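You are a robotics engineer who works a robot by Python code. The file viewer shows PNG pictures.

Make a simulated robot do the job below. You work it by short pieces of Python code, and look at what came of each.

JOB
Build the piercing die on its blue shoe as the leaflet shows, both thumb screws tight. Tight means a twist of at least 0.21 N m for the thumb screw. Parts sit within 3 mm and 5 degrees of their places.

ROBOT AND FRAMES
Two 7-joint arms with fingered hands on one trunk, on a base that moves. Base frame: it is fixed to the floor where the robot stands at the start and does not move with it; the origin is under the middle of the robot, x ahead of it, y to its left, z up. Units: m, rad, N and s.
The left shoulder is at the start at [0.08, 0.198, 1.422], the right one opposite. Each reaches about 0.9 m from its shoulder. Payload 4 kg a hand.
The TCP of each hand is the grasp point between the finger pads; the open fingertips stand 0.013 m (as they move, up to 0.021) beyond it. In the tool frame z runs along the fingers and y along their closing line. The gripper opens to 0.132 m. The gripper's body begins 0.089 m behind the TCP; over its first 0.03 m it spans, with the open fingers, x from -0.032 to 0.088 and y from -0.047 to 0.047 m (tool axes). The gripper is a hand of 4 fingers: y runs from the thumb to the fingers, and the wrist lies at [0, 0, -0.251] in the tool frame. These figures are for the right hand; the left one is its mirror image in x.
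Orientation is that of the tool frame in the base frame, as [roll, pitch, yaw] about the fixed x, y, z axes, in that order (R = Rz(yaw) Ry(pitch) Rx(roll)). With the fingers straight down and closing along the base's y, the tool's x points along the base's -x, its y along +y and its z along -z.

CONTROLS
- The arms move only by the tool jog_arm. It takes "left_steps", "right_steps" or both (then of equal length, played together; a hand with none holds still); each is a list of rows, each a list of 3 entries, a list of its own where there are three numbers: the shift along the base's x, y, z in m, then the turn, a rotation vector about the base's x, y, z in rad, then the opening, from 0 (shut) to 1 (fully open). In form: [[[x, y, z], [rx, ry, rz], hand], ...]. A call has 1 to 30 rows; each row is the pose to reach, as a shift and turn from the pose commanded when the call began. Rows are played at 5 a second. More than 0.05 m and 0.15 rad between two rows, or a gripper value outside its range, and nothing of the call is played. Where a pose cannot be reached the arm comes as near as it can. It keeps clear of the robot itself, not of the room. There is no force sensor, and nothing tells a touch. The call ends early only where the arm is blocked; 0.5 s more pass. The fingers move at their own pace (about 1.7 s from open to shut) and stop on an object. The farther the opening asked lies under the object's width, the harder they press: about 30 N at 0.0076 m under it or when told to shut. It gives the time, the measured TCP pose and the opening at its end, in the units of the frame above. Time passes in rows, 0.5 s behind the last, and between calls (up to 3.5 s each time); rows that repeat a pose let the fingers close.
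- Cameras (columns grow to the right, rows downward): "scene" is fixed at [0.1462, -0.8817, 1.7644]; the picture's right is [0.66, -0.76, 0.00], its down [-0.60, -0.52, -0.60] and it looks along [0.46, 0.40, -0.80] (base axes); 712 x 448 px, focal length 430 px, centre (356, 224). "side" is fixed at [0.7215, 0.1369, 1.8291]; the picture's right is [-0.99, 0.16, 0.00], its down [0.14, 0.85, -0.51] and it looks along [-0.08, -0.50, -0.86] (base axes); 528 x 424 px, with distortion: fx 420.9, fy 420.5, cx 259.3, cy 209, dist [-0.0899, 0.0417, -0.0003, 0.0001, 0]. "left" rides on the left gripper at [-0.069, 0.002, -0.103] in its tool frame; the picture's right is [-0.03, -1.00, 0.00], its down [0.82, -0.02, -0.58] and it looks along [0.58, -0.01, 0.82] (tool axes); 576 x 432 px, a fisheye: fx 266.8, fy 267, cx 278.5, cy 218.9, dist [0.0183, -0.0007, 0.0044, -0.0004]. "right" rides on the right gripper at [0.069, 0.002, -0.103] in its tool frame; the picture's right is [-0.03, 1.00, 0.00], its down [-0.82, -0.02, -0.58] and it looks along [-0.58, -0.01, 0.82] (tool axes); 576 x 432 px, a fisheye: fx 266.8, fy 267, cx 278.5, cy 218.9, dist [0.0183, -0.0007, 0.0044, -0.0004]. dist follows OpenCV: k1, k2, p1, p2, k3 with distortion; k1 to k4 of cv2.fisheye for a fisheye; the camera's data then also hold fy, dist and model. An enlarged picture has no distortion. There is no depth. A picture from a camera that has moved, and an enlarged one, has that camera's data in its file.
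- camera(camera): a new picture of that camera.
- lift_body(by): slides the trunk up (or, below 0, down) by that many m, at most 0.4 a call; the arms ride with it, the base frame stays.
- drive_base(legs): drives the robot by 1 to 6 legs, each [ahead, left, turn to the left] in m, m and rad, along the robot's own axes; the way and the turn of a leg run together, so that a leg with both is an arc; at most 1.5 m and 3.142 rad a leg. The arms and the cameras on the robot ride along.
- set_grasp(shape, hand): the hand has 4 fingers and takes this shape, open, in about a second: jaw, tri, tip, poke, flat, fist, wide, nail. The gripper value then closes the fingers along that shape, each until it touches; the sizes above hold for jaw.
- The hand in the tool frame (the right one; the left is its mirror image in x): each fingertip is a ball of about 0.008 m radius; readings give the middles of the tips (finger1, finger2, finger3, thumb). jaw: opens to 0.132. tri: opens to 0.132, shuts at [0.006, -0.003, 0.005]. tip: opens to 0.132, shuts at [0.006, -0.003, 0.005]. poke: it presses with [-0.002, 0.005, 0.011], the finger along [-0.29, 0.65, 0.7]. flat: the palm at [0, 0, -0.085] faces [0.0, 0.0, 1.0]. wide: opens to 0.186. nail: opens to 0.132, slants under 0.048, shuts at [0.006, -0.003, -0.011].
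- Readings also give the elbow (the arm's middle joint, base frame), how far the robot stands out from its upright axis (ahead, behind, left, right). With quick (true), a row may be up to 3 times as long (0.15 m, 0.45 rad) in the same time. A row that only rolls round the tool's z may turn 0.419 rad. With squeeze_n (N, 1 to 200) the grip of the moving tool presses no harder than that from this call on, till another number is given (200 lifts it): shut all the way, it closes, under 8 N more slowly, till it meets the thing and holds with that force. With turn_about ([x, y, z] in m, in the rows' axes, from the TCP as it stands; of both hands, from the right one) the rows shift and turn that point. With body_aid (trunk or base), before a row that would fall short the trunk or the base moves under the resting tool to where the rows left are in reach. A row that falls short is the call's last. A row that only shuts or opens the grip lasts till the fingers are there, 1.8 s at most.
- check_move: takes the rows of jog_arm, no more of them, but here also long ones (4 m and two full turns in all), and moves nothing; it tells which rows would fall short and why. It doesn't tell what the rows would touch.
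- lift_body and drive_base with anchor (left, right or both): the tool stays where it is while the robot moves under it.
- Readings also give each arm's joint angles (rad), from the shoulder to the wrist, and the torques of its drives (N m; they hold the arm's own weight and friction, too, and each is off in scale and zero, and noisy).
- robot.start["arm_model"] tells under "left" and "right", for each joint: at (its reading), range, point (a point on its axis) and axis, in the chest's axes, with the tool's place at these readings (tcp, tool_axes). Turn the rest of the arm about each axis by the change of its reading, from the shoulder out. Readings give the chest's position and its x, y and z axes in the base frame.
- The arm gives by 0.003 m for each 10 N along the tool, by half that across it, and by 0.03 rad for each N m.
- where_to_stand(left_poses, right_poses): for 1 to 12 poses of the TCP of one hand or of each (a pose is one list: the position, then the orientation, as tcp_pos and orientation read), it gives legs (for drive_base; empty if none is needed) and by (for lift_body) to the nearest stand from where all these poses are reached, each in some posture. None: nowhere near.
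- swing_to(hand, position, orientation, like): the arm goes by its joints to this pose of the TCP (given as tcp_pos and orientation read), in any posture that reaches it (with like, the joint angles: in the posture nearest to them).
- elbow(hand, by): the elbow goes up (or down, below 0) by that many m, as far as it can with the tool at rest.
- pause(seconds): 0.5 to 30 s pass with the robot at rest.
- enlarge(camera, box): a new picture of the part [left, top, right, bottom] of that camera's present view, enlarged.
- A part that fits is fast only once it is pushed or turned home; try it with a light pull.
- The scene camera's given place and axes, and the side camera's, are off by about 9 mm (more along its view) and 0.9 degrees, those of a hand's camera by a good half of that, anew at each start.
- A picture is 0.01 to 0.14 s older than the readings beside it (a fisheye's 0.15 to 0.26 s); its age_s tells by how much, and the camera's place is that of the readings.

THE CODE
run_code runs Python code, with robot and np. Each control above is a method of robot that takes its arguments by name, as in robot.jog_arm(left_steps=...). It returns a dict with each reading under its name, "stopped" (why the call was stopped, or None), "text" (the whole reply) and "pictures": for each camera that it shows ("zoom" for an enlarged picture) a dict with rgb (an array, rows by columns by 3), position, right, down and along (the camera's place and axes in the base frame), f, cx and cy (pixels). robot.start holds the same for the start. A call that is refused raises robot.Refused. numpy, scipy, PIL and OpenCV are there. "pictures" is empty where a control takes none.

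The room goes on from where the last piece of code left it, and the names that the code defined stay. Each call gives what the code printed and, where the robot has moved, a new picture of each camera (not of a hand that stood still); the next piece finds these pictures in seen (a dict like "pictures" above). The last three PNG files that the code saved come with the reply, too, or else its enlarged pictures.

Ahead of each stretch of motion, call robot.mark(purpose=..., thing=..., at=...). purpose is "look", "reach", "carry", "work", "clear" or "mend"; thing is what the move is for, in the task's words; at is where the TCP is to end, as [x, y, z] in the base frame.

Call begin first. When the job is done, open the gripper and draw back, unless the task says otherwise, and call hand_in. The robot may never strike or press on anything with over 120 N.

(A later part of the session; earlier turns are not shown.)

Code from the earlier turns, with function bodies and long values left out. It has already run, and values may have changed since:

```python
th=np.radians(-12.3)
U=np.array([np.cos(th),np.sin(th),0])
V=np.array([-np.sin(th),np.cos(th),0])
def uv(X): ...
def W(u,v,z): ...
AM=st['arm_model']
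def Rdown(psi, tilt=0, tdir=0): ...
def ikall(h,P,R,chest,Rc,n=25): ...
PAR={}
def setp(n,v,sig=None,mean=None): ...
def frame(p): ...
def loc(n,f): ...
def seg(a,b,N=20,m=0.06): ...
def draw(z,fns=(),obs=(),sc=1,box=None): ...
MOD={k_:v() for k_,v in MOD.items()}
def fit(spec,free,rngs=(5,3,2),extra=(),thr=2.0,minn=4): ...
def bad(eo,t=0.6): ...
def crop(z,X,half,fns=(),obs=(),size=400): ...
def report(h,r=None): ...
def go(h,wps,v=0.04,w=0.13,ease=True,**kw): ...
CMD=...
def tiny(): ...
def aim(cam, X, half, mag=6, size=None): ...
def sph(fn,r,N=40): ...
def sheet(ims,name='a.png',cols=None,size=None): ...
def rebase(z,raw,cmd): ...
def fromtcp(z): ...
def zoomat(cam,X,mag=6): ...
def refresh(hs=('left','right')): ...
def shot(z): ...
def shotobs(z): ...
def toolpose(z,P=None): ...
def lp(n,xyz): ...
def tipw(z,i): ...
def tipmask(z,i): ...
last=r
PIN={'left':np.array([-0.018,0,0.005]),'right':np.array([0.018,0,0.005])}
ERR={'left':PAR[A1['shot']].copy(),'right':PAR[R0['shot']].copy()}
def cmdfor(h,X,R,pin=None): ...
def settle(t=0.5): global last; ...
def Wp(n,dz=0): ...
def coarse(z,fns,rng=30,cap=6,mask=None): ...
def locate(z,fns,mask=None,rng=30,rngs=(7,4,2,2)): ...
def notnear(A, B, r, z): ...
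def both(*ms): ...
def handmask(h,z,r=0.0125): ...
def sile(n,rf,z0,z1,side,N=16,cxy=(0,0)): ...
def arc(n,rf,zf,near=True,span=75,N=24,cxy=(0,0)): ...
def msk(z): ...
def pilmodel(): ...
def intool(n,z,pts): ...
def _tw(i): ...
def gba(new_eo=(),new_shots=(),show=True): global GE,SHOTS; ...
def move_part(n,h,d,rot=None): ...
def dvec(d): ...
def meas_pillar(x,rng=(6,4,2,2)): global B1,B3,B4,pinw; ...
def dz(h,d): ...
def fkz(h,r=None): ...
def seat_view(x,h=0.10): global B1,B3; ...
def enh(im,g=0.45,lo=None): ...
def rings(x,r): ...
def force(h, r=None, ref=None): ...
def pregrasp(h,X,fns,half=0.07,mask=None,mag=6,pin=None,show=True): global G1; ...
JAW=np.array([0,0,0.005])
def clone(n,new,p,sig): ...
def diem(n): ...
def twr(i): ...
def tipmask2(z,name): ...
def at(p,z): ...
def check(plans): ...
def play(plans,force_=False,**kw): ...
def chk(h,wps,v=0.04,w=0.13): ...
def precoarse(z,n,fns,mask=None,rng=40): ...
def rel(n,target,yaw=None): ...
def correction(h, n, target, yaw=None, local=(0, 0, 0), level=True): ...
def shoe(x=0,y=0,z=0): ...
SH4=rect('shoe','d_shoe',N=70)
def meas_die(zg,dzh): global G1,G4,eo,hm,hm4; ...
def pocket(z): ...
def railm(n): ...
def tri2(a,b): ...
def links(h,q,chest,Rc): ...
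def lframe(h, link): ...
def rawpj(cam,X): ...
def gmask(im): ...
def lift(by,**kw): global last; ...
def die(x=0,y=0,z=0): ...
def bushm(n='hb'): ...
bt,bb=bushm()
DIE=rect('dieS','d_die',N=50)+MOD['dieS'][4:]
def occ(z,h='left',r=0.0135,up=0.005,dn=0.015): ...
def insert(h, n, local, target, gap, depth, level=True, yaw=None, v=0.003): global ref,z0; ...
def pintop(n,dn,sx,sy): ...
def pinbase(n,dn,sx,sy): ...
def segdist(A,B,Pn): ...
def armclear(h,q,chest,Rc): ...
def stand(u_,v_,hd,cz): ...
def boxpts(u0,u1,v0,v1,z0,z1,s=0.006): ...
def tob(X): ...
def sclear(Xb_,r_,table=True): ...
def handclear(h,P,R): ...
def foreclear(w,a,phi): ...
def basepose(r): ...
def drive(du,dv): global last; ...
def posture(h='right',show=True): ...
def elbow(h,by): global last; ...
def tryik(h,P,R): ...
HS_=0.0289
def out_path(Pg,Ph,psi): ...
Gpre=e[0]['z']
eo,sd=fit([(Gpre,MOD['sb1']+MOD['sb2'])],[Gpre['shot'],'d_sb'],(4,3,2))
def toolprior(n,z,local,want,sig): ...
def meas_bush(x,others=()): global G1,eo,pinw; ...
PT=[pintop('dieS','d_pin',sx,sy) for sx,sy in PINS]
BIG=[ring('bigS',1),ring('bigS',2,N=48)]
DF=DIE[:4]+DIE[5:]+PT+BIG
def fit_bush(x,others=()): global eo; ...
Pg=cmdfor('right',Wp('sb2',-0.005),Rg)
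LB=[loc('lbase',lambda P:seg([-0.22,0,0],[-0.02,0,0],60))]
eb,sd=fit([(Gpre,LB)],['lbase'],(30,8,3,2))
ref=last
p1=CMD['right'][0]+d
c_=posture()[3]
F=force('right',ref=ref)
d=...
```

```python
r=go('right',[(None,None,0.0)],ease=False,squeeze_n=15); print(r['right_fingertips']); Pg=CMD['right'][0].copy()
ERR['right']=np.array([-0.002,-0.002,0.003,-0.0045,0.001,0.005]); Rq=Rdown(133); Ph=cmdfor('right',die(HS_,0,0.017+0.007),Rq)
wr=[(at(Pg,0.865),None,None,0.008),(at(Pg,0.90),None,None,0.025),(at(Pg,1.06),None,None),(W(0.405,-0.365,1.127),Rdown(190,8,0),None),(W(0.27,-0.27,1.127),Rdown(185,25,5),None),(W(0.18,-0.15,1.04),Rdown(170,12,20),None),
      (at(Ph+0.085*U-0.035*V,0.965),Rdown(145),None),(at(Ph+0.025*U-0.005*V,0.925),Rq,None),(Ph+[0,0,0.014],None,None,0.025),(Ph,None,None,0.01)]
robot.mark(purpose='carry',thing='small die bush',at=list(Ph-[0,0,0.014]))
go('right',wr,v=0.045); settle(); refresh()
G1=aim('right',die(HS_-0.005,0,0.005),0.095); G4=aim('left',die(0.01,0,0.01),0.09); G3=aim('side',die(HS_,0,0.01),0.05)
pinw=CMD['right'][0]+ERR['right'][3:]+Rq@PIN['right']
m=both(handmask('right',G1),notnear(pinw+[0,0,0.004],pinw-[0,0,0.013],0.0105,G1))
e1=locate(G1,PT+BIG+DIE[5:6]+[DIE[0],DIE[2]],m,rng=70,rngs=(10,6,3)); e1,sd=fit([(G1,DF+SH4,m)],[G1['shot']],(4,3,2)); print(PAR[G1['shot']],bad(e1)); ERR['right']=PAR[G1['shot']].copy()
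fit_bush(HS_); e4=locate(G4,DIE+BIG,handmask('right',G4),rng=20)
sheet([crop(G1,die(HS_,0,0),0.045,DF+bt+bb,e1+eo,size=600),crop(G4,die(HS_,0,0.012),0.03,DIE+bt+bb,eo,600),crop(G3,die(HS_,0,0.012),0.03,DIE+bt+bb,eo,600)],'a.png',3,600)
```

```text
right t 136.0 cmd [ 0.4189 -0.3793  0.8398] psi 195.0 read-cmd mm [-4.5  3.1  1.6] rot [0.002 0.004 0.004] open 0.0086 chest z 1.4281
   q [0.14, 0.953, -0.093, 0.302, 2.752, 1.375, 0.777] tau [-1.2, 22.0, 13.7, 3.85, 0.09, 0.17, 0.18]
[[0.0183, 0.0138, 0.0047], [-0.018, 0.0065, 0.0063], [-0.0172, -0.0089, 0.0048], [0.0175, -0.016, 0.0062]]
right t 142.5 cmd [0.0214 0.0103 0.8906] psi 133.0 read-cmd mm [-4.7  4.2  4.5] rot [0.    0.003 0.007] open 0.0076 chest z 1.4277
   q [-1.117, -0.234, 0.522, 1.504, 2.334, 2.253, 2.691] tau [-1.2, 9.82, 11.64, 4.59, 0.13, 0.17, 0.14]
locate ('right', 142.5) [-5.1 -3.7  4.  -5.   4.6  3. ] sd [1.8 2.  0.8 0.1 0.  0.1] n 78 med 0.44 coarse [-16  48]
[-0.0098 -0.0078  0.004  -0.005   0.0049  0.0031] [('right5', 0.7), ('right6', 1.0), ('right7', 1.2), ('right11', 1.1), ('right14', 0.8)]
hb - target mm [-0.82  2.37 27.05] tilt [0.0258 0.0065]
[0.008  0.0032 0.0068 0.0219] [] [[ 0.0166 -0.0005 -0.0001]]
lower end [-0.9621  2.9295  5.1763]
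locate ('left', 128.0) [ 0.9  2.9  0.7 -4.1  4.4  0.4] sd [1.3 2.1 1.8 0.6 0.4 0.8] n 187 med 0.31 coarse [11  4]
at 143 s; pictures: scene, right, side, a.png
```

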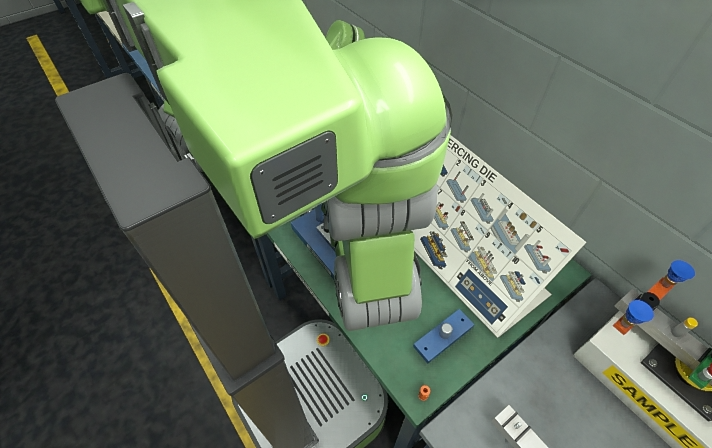

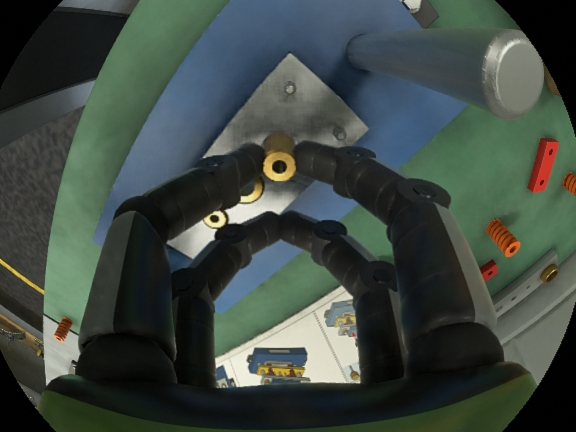

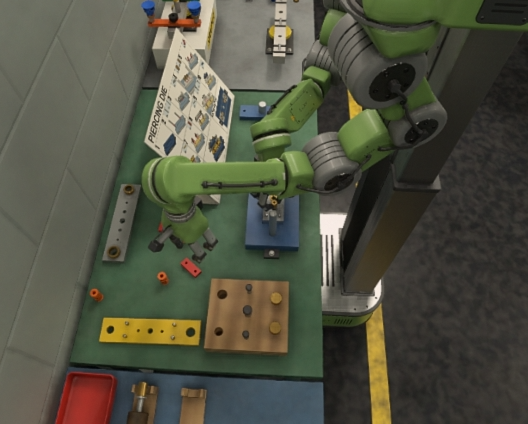

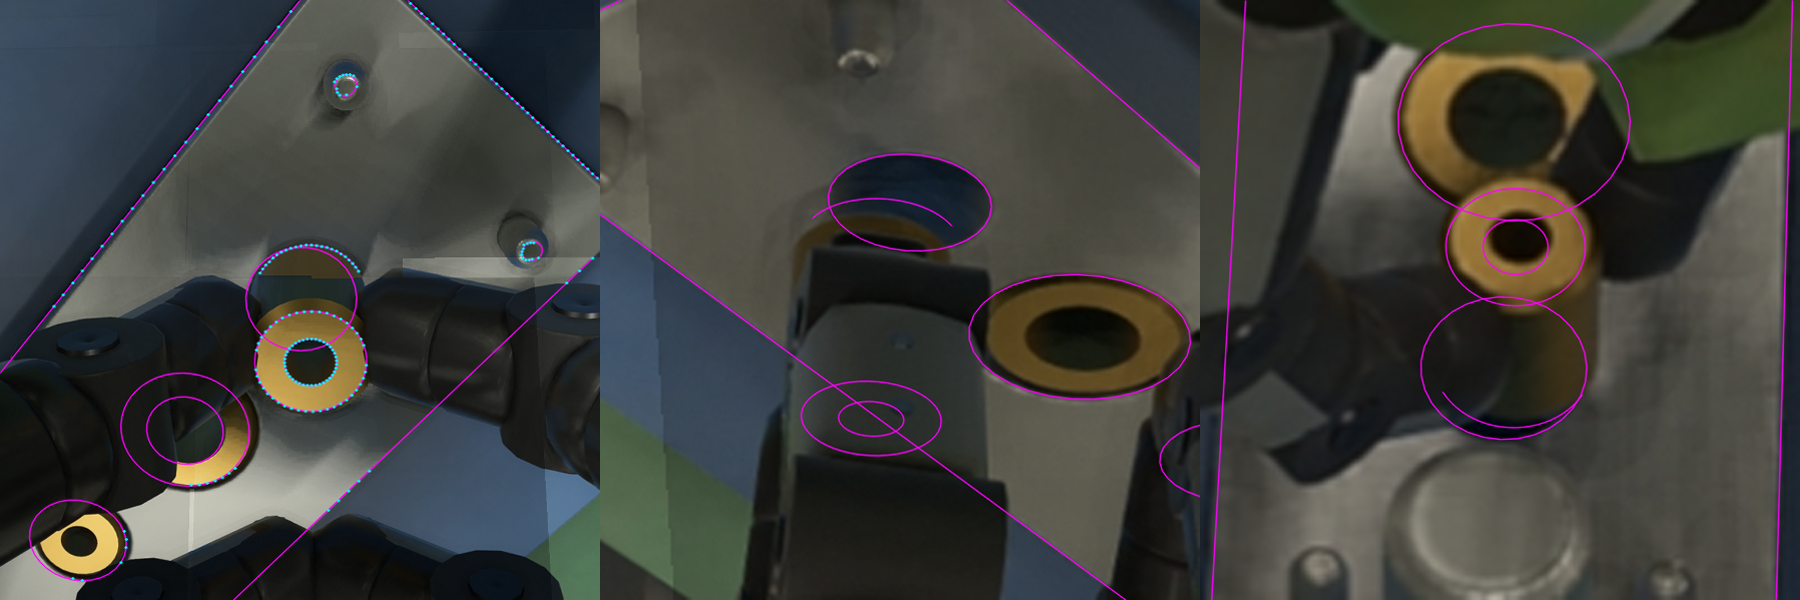

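```python
import inspect
fit_bush(HS_)
e3,sd=fit([(G1,bt+bb),(G3,bt[:1])],['hb'],(14,8,4,2),extra=[toolprior('hb',G1,(0,0,0),(0.018,0,0.0007),(0.0006,0.002,0.0006))])
rel('hb',die(HS_)); o,R=frame(PAR['hb']); print('lower end',(uv(o+R@[0,0,-0.0219])-uv(die(HS_)))*1000, bad(e3))
Xc=Wp('hb',-0.012)
sheet([crop(G1,Xc,0.035,bt+bb+MOD['dieS'],size=600),crop(G3,Xc,0.035,bt+bb+MOD['dieS'],size=600),crop(G4,Xc,0.035,bt+bb+MOD['dieS'],size=600)],'a.png',3,600)
```

```text
hb - target mm [-0.82  2.37 27.05] tilt [0.0258 0.0065]
[0.008  0.0032 0.0068 0.0219] [] [[ 0.0166 -0.0005 -0.0001]]
lower end [-0.9621  2.9295  5.1763]
hb - target mm [-0.84  2.39 27.12] tilt [0.0255 0.0062]
lower end [-0.9769  2.9443  5.2248] [('side0', 1.3)]
at 143 s; pictures: a.png
```

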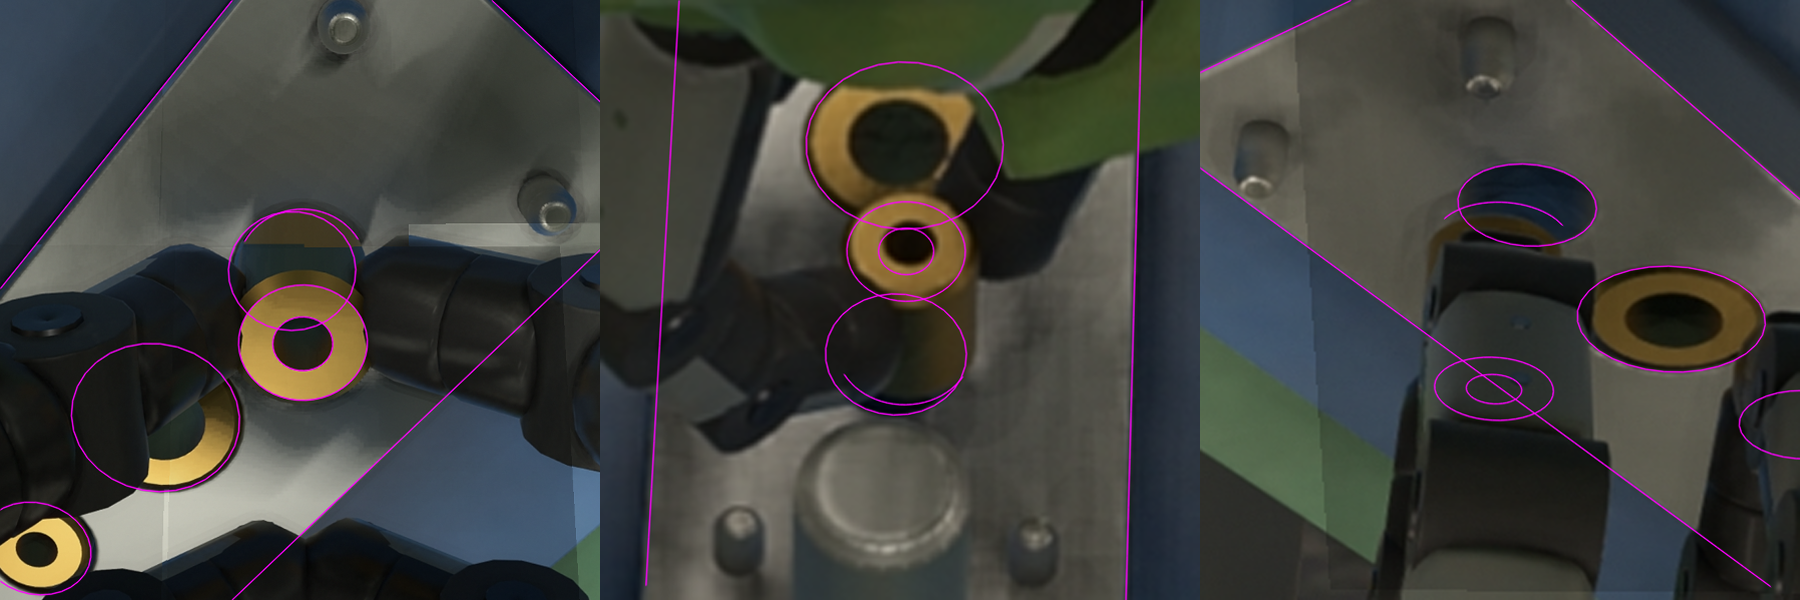

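```python
PAR['hb'][:3]+=np.array([-0.00035,0.0002,0.001])
robot.mark(purpose='carry',thing='small bush',at=(die(HS_)+[0,0,0.001]).tolist())
insert('right','hb',(0,0,-0.0219),die(HS_),0.003,0.008)
settle(); refresh(['right']); G1=aim('right',die(HS_,0,0.005),0.05); G3=aim('side',die(HS_,0,0.01),0.04)
print(np.round(force('right',ref=ref),1))
sheet([G1,G3],'a.png',2,600)
```

```text
right t 144.8 cmd [0.0226 0.0077 0.8768] psi 133.0 read-cmd mm [-2.9  2.9  3. ] rot [-0.005  0.004  0.007] open 0.0076 chest z 1.4277
   q [-1.121, -0.213, 0.492, 1.473, 2.335, 2.22, 2.712] tau [-0.46, 7.98, 10.6, 4.36, 0.04, 0.35, 0.09]
fk moved [  2.3  -3.3 -13.7] cmd dz -13.8 F [-0.2  3.5 -0.5]
[0.2 1.7 1.9]
at 145 s; pictures: scene, right, side, a.png
```

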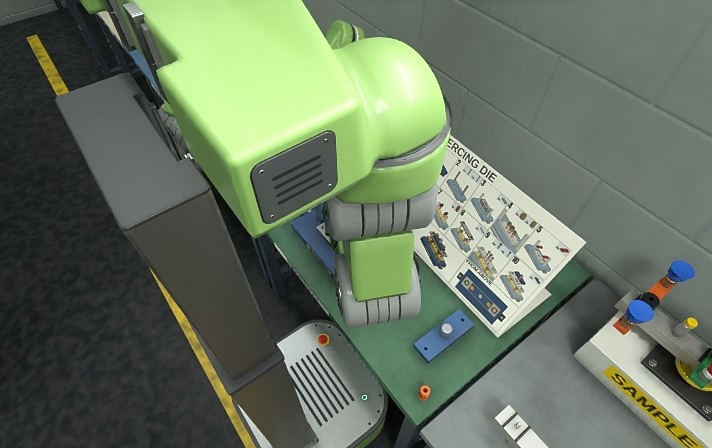

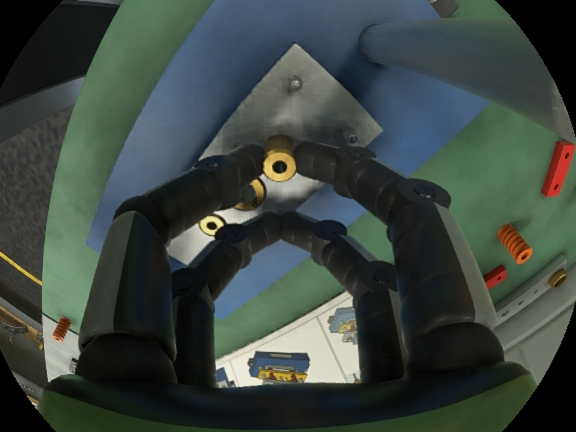

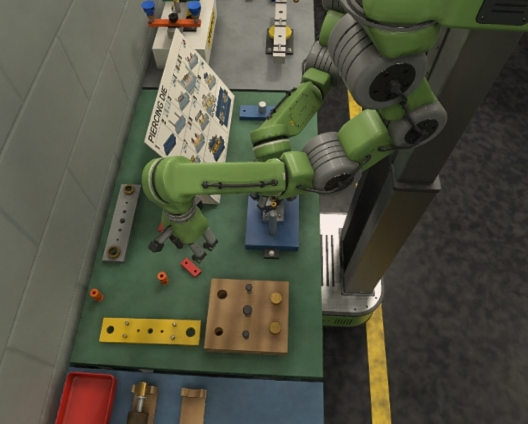

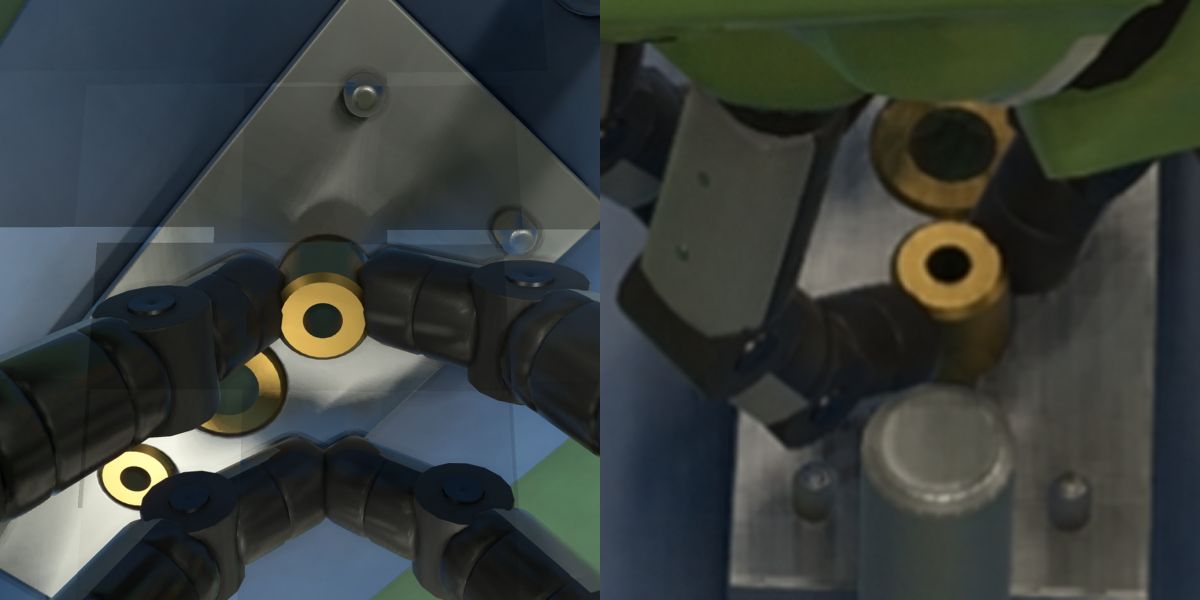

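```python
robot.mark(purpose='clear',thing='small bush',at=dz('right',0.012).tolist())
p,R,_=CMD['right']
play({'right':[(p,R,0.021),(p,R,0.021),(p+[0,0,0.005],R,0.021),(p+[0,0,0.012],R,0.021)]})
refresh(['right']); G1=aim('right',die(HS_*0.5,0,0.0),0.05); G3=aim('side',die(HS_,0,0.0),0.04)
sheet([G1,G3],'a.png',2,600)
```

```text
right t 147.4 cmd [0.0226 0.0077 0.8888] psi 133.0 read-cmd mm [-3.6  3.8  1.7] rot [-0.005  0.004  0.007] open 0.0201 chest z 1.4277
   q [-1.121, -0.225, 0.524, 1.485, 2.302, 2.272, 2.679] tau [-1.6, 10.05, 11.17, 4.41, 0.04, 0.24, 0.15]
at 147 s; pictures: scene, right, side, a.png
```

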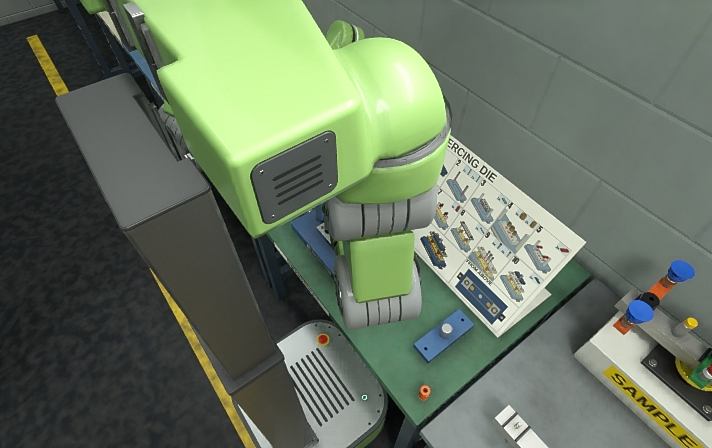

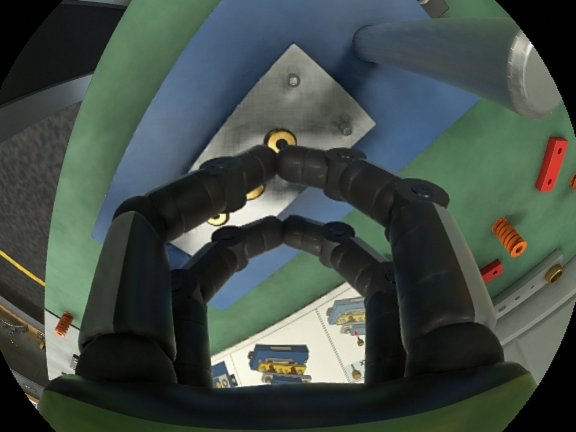

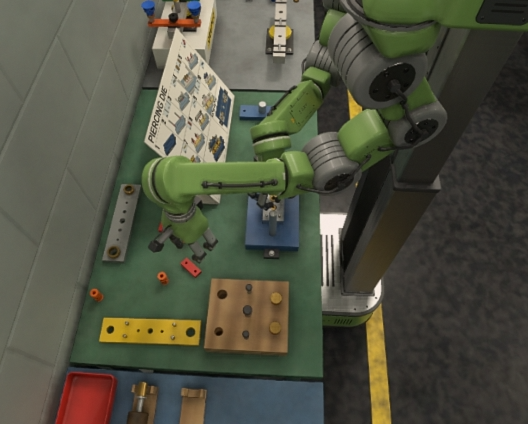

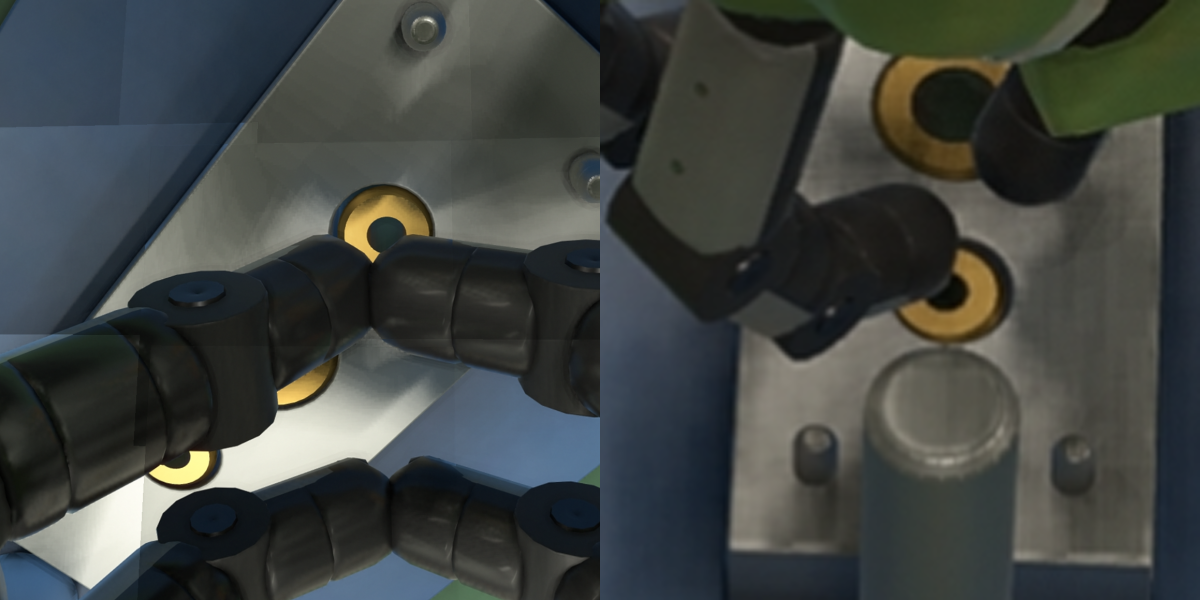

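```python
print(last['text'])
r=robot.camera(camera='right'); print(r['text']); sheet([r['pictures']['right']['rgb']],'a.png',1,576)
```

```text
time: 147.4
left_tcp_pos: [0.8119, -0.2783, 0.9972]
left_orientation: [3.141, -0.004, -2.395]
left_opening: 0.0317
left_shape: tri
left_fingertips: [[-0.0181, 0.0239, 0.005], [0.0181, 0.0237, 0.0053], [0.0181, -0.0228, 0.0057], [-0.0193, -0.0246, 0.0052]]
left_joint angles: [0.335, -0.607, 1.269, 1.257, 2.171, 2.48, -1.915]
left_joint torques: [2.24, 4.02, 11.35, 6.04, -0.23, 0.07, 0.03]
left_elbow: [0.5123, -0.3165, 1.1809]
right_tcp_pos: [0.612, -0.4345, 0.8905]
right_orientation: [-3.123, 0.025, 2.114]
right_opening: 0.0201
right_shape: jaw
right_fingertips: [[0.0182, 0.0153, 0.0044], [-0.0183, 0.0149, 0.0043], [-0.0185, -0.0142, 0.004], [0.0186, -0.0167, 0.0046]]
right_joint angles: [-1.121, -0.225, 0.524, 1.485, 2.302, 2.272, 2.679]
right_joint torques: [-1.6, 10.05, 11.17, 4.41, 0.04, 0.24, 0.15]
right_elbow: [0.4241, -0.6685, 1.1131]
right joints allow a turn about the tool's z of: [0.349, -5.934]
trunk travel left (down, up): [-0.837, 0.003]
robot x, y, heading: [0.3593, -0.496, -0.213]
stands out: [0.465, 0.275, 0.393, 0.308]
chest position: [0.3594, -0.4953, 1.4277]
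chest axes: [[0.9774, -0.2115, -0.001], [0.2115, 0.9774, -0.0008], [0.0011, 0.0006, 1.0]]
taken
at 147 s; pictures: a.png
```

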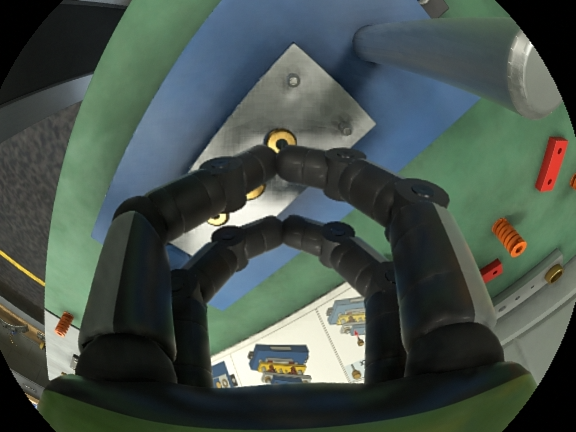

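```python
print(np.array(AM['left']['range']).T)
FAR={'left':np.array([0.018,0,0.005]),'right':np.array([-0.018,0,0.005])}
print(PIN,JAW)
K=[('left','rail1',(0.2107,0.1923,0.83),231,FAR['left']),('left','railR',(0.0046,-0.0625,0.875),270,FAR['left']),('left','railR hi',(0.0046,-0.0625,0.92),270,FAR['left']),
('left','rail2',(0.3005,0.0643,0.83),352,FAR['left']),('left','railL',(0.0046,0.0517,0.875),90,FAR['left']),
('left','yel',(0.286,0.3625,0.83),182,JAW),('left','yel hi',(0.005,-0.005,0.985),270,JAW),('left','yel lo',(0.005,-0.005,0.884),270,JAW),
('left','spr3',(0.435,0.285,0.852),300,PIN['left']),('left','gry',(0.4188,0.0684,0.83),90,JAW),('left','gry',(0.4188,0.0684,0.83),270,JAW),('left','gry hi',(0.005,-0.005,0.985),90,JAW),
('left','pun',(0.052,0.313,0.89),270,PIN['left']),('left','pun hi',(0.005,-0.005,1.03),270,PIN['left']),('left','scr',(-0.013,0.277,0.88),270,JAW),('left','scr hi',(0.005,0.053,1.02),270,JAW),
('right','spr4',(-0.07,-0.417,0.852),230,PIN['right']),('right','spr4 pl',(-0.012,-0.05,0.94),230,PIN['right']),('right','top',(0.055,-0.348,0.835),180,JAW),('right','top hi',(0.005,-0.005,0.98),270,JAW),('right','scr hi',(0.005,-0.063,1.0),270,JAW)]
def reachz(h,X,psi,pin,u_,v_,hd=0):
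    R=Rdown(psi); P=W(*X)-R@pin; ok=[]; lo,hi=np.array(AM[h]['range']).T; best=None
    for cz in np.arange(1.19,1.44,0.04):
        c,Rc0=stand(u_,v_,hd,cz); S=ikall(h,P,R,c,Rc0,n=14)
        if len(S):
            mg=np.minimum(S-lo,hi-S)[:,:6].min(1); 
            if mg.max()>0.05: ok.append(round(cz,2)); best=S[mg>0.05]
    return (ok[0],ok[-1],np.round([best[:,6].min(),best[:,6].max()],1).tolist(),np.round(best[:,3].mean(),2)) if ok else None
for h,n,X,psi,pin in K:
    print(h,n,psi,[reachz(h,X,psi,pin,*s) for s in [(-0.225,0.10),(-0.265,0.09),(-0.305,0.061)]])
```

```text
[[-1.8675 -1.1519 -0.4538  0.0349 -2.8623 -2.8623 -3.002 ]
 [ 1.8675  2.1642  1.6581  2.5656  2.8623  2.8623  3.002 ]]
{'left': array([-0.018,  0.   ,  0.005]), 'right': array([0.018, 0.   , 0.005])} [0.    0.    0.005]
left rail1 231 [(np.float64(1.23), np.float64(1.43), [-1.1, -1.0], np.float64(1.28)), (np.float64(1.19), np.float64(1.43), [-1.1, -1.1], np.float64(1.23)), (np.float64(1.19), np.float64(1.43), [-1.2, -1.1], np.float64(1.04))]
left railR 270 [(np.float64(1.27), np.float64(1.43), [0.3, 0.6], np.float64(1.38)), (np.float64(1.23), np.float64(1.43), [0.2, 0.5], np.float64(1.36)), (np.float64(1.27), np.float64(1.43), [0.1, 0.4], np.float64(1.38))]
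left railR hi 270 [(np.float64(1.31), np.float64(1.43), [0.2, 0.5], np.float64(1.46)), (np.float64(1.31), np.float64(1.43), [0.1, 0.4], np.float64(1.49)), (np.float64(1.31), np.float64(1.43), [-0.1, 0.2], np.float64(1.51))]
left rail2 352 [(np.float64(1.19), np.float64(1.43), [1.4, 1.4], np.float64(0.92)), (np.float64(1.19), np.float64(1.43), [1.4, 1.4], np.float64(0.81)), (np.float64(1.19), np.float64(1.43), [1.4, 1.5], np.float64(0.26))]
left railL 90 [(np.float64(1.27), np.float64(1.43), [-2.9, -2.7], np.float64(1.59)), (np.float64(1.27), np.float64(1.43), [-3.1, -2.7], np.float64(1.47)), (np.float64(1.27), np.float64(1.43), [-3.1, 3.1], np.float64(1.54))]
left yel 182 [(np.float64(1.19), np.float64(1.43), [-2.3, -2.1], np.float64(0.92)), (np.float64(1.19), np.float64(1.43), [-2.3, -2.2], np.float64(1.05)), (np.float64(1.19), np.float64(1.43), [-2.2, -2.1], np.float64(0.58))]
left yel hi 270 [(np.float64(1.35), np.float64(1.43), [-0.0, 0.2], np.float64(1.3)), (np.float64(1.39), np.float64(1.43), [-0.2, 0.2], np.float64(1.28)), (np.float64(1.39), np.float64(1.43), [-0.3, 0.1], np.float64(1.26))]
left yel lo 270 [(np.float64(1.27), np.float64(1.43), [0.2, 0.5], np.float64(1.5)), (np.float64(1.27), np.float64(1.43), [0.1, 0.4], np.float64(1.51)), (np.float64(1.27), np.float64(1.43), [-0.0, 0.2], np.float64(1.51))]
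left spr3 300 [(np.float64(1.19), np.float64(1.35), [0.0, 0.1], np.float64(0.44)), (np.float64(1.19), np.float64(1.23), [-0.1, 0.1], np.float64(0.39)), None]
left gry 90 [(np.float64(1.19), np.float64(1.27), [2.9, 2.9], np.float64(0.66)), None, None]
left gry 270 [(np.float64(1.19), np.float64(1.27), [-0.2, -0.2], np.float64(0.66)), None, None]
left gry hi 90 [(np.float64(1.35), np.float64(1.43), [-3.0, 3.1], np.float64(1.3)), (np.float64(1.39), np.float64(1.43), [-3.1, 3.1], np.float64(1.28)), (np.float64(1.39), np.float64(1.43), [-3.1, 3.1], np.float64(1.26))]
left pun 270 [(np.float64(1.31), np.float64(1.43), [-0.8, -0.6], np.float64(1.99)), (np.float64(1.27), np.float64(1.43), [-0.9, -0.6], np.float64(1.8)), (np.float64(1.27), np.float64(1.43), [-1.0, -0.7], np.float64(1.65))]
left pun hi 270 [(np.float64(1.43), np.float64(1.43), [0.0, 0.2], np.float64(1.05)), (np.float64(1.39), np.float64(1.43), [-0.2, 0.0], np.float64(1.15)), (np.float64(1.39), np.float64(1.43), [-0.3, -0.1], np.float64(1.15))]
left scr 270 [(np.float64(1.31), np.float64(1.43), [-0.5, -0.5], np.float64(2.18)), (np.float64(1.31), np.float64(1.43), [-0.7, -0.6], np.float64(2.03)), (np.float64(1.31), np.float64(1.43), [-0.9, -0.7], np.float64(1.86))]
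left scr hi 270 [(np.float64(1.39), np.float64(1.43), [-0.1, 0.0], np.float64(1.41)), (np.float64(1.43), np.float64(1.43), [-0.3, -0.0], np.float64(1.35)), (np.float64(1.39), np.float64(1.43), [-0.4, -0.3], np.float64(1.36))]
right spr4 230 [(np.float64(1.23), np.float64(1.43), [-1.4, -1.1], np.float64(1.49)), (np.float64(1.23), np.float64(1.43), [-1.2, -1.0], np.float64(1.46)), (np.float64(1.23), np.float64(1.43), [-1.1, -0.9], np.float64(1.52))]
right spr4 pl 230 [(np.float64(1.35), np.float64(1.43), [0.1, 0.3], np.float64(2.23)), (np.float64(1.35), np.float64(1.43), [-0.0, 0.3], np.float64(2.11)), (np.float64(1.35), np.float64(1.43), [-0.1, 0.4], np.float64(1.94))]
right top 180 [(np.float64(1.23), np.float64(1.43), [-0.0, 0.2], np.float64(1.39)), (np.float64(1.19), np.float64(1.43), [0.1, 0.3], np.float64(1.34)), (np.float64(1.23), np.float64(1.43), [0.2, 0.4], np.float64(1.43))]
right top hi 270 [(np.float64(1.39), np.float64(1.43), [-0.6, -0.4], np.float64(2.09)), (np.float64(1.39), np.float64(1.43), [-0.8, -0.4], np.float64(1.9)), (np.float64(1.35), np.float64(1.43), [-0.6, -0.3], np.float64(1.55))]
right scr hi 270 [(np.float64(1.43), np.float64(1.43), [-1.0, -0.8], np.float64(2.2)), (np.float64(1.43), np.float64(1.43), [-0.9, -0.8], np.float64(1.95)), (np.float64(1.39), np.float64(1.43), [-0.9, -0.6], np.float64(1.69))]
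at 147 s; pictures: none, as the robot has not moved
```

```python
robot.mark(purpose='clear',thing='small bush',at=at(CMD['right'][0],0.995).tolist())
go('right',[(dz('right',0.02),None,None,0.02),(at(CMD['right'][0],0.995),None,0.05)])
b0,h0=basepose(last); print(uv(b0),h0-th)
robot.mark(purpose='reach',thing='red rail',at=W(0.2107,0.1923,0.835).tolist())
drive(-0.26-uv(b0)[0],0.02-uv(b0)[1])
settle(1.0); b0,h0=basepose(last); print(uv(b0),h0-th)
```

```text
right t 149.1 cmd [0.0226 0.0077 0.995 ] psi 133.0 read-cmd mm [-5.3  4.5  2.1] rot [-0.004  0.003  0.009] open 0.0495 chest z 1.4277
   q [-1.124, -0.398, 1.005, 1.389, 1.95, 2.726, 2.327] tau [-1.38, 9.08, 13.38, 4.34, 0.08, 0.25, 0.13]
[-0.2148 -0.1016  1.4277] 0.001570727419866802
asked -0.045211075183947735 0.12158847265494367 chest moved [-0.0454  0.1237 -0.0007] turn 0.0001 [0.3413, -0.3672, -0.211] None
left t 151.0 cmd [0.1378 0.3226 0.997 ] psi 235.0 read-cmd mm [-3.1  8.9 -0.5] rot [-0.005  0.004  0.001] open 0.0317 chest z 1.427
   q [0.335, -0.607, 1.269, 1.257, 2.171, 2.48, -1.915] tau [1.52, 3.54, 11.68, 6.14, -0.3, 0.21, 0.03]
right t 151.0 cmd [-0.0226  0.1293  0.995 ] psi 133.0 read-cmd mm [-5.7  5.7  2.5] rot [-0.007  0.002  0.009] open 0.0491 chest z 1.427
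   q [-1.124, -0.398, 1.005, 1.389, 1.95, 2.728, 2.327] tau [-0.35, 8.29, 13.52, 4.57, 0.12, 0.18, 0.11]
[-0.2599  0.0185  1.428 ] 0.0014729936907740548
at 152 s; pictures: scene, right, left, side
```

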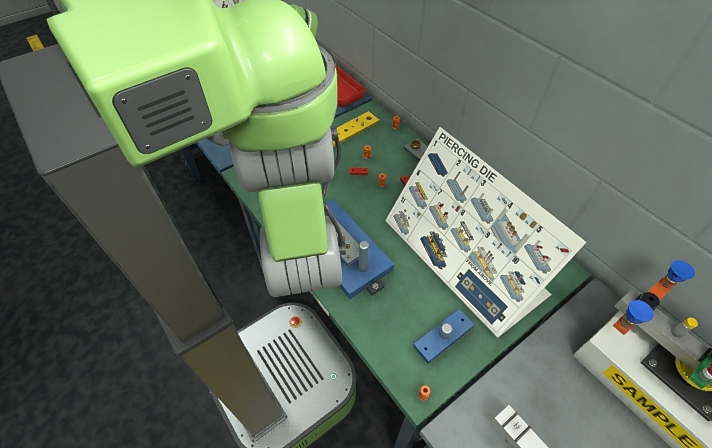

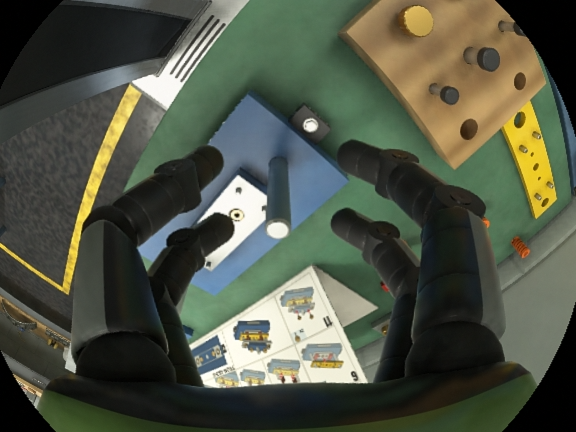

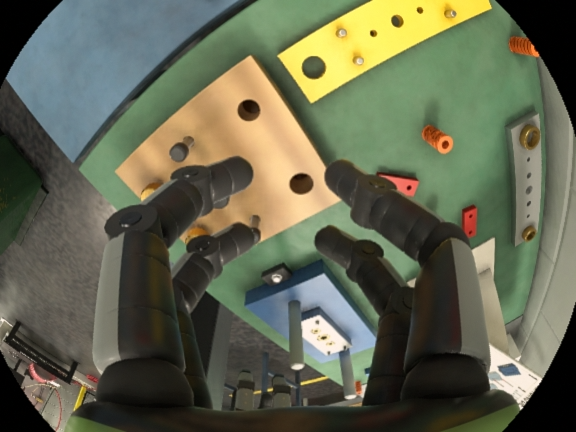

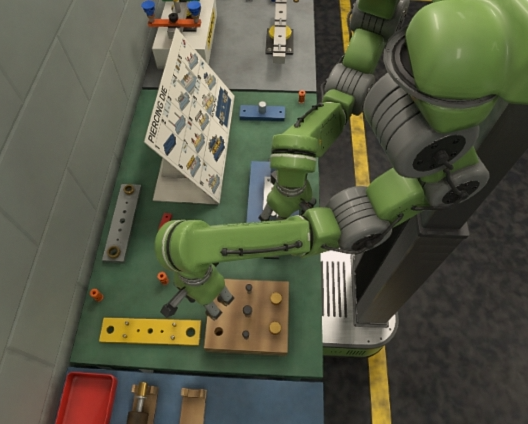

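View /workdir/runs/start0/leafR.png

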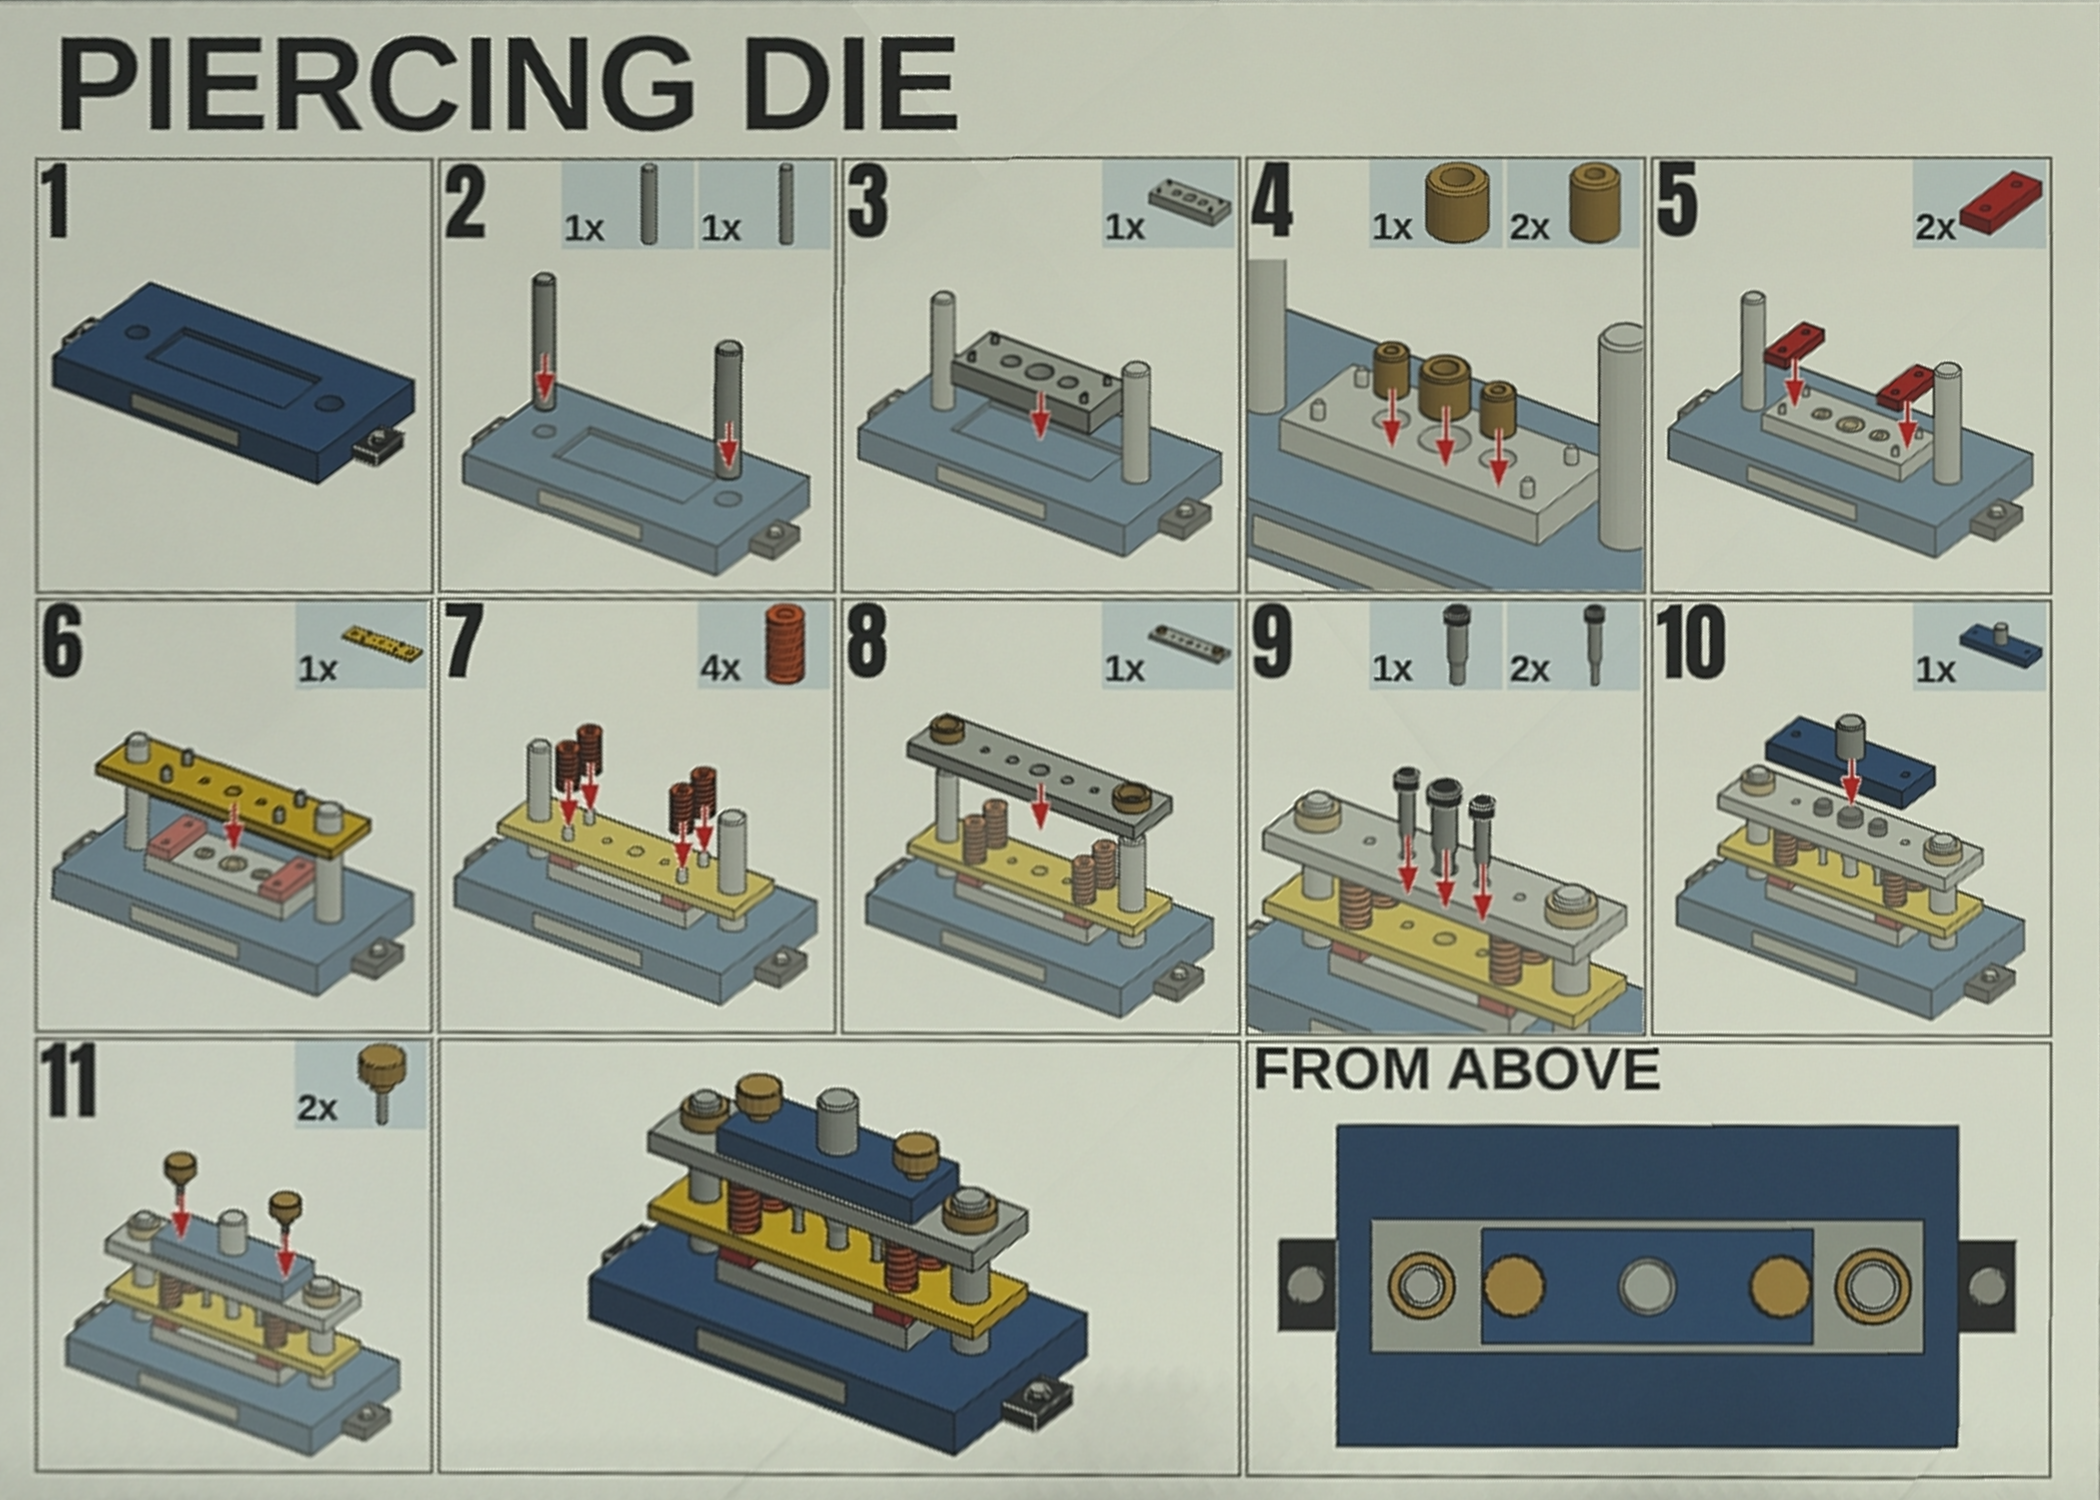

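```python
refresh()
Y1=aim('left',Wp('yel'),0.14,mag=5)
e=locate(Y1,MOD['yel'],handmask('left',Y1),rng=40)
print(PAR[Y1['shot']],bad(e))
P1=aim('right',W(0.03,0.31,0.88),0.10,mag=6)
sheet([draw(Y1,MOD['yel'],e),P1],'a.png',2,950)
```

```text
locate ('left', 151.0) [ 3.   4.6  4.3 -3.3  4.7  0.4] sd [2.5 1.1 0.4 0.2 0.4 0.3] n 240 med 0.20 coarse [10  4]
[ 0.003   0.0046  0.0043 -0.0033  0.0047  0.0004] []
at 152 s; pictures: a.png
```

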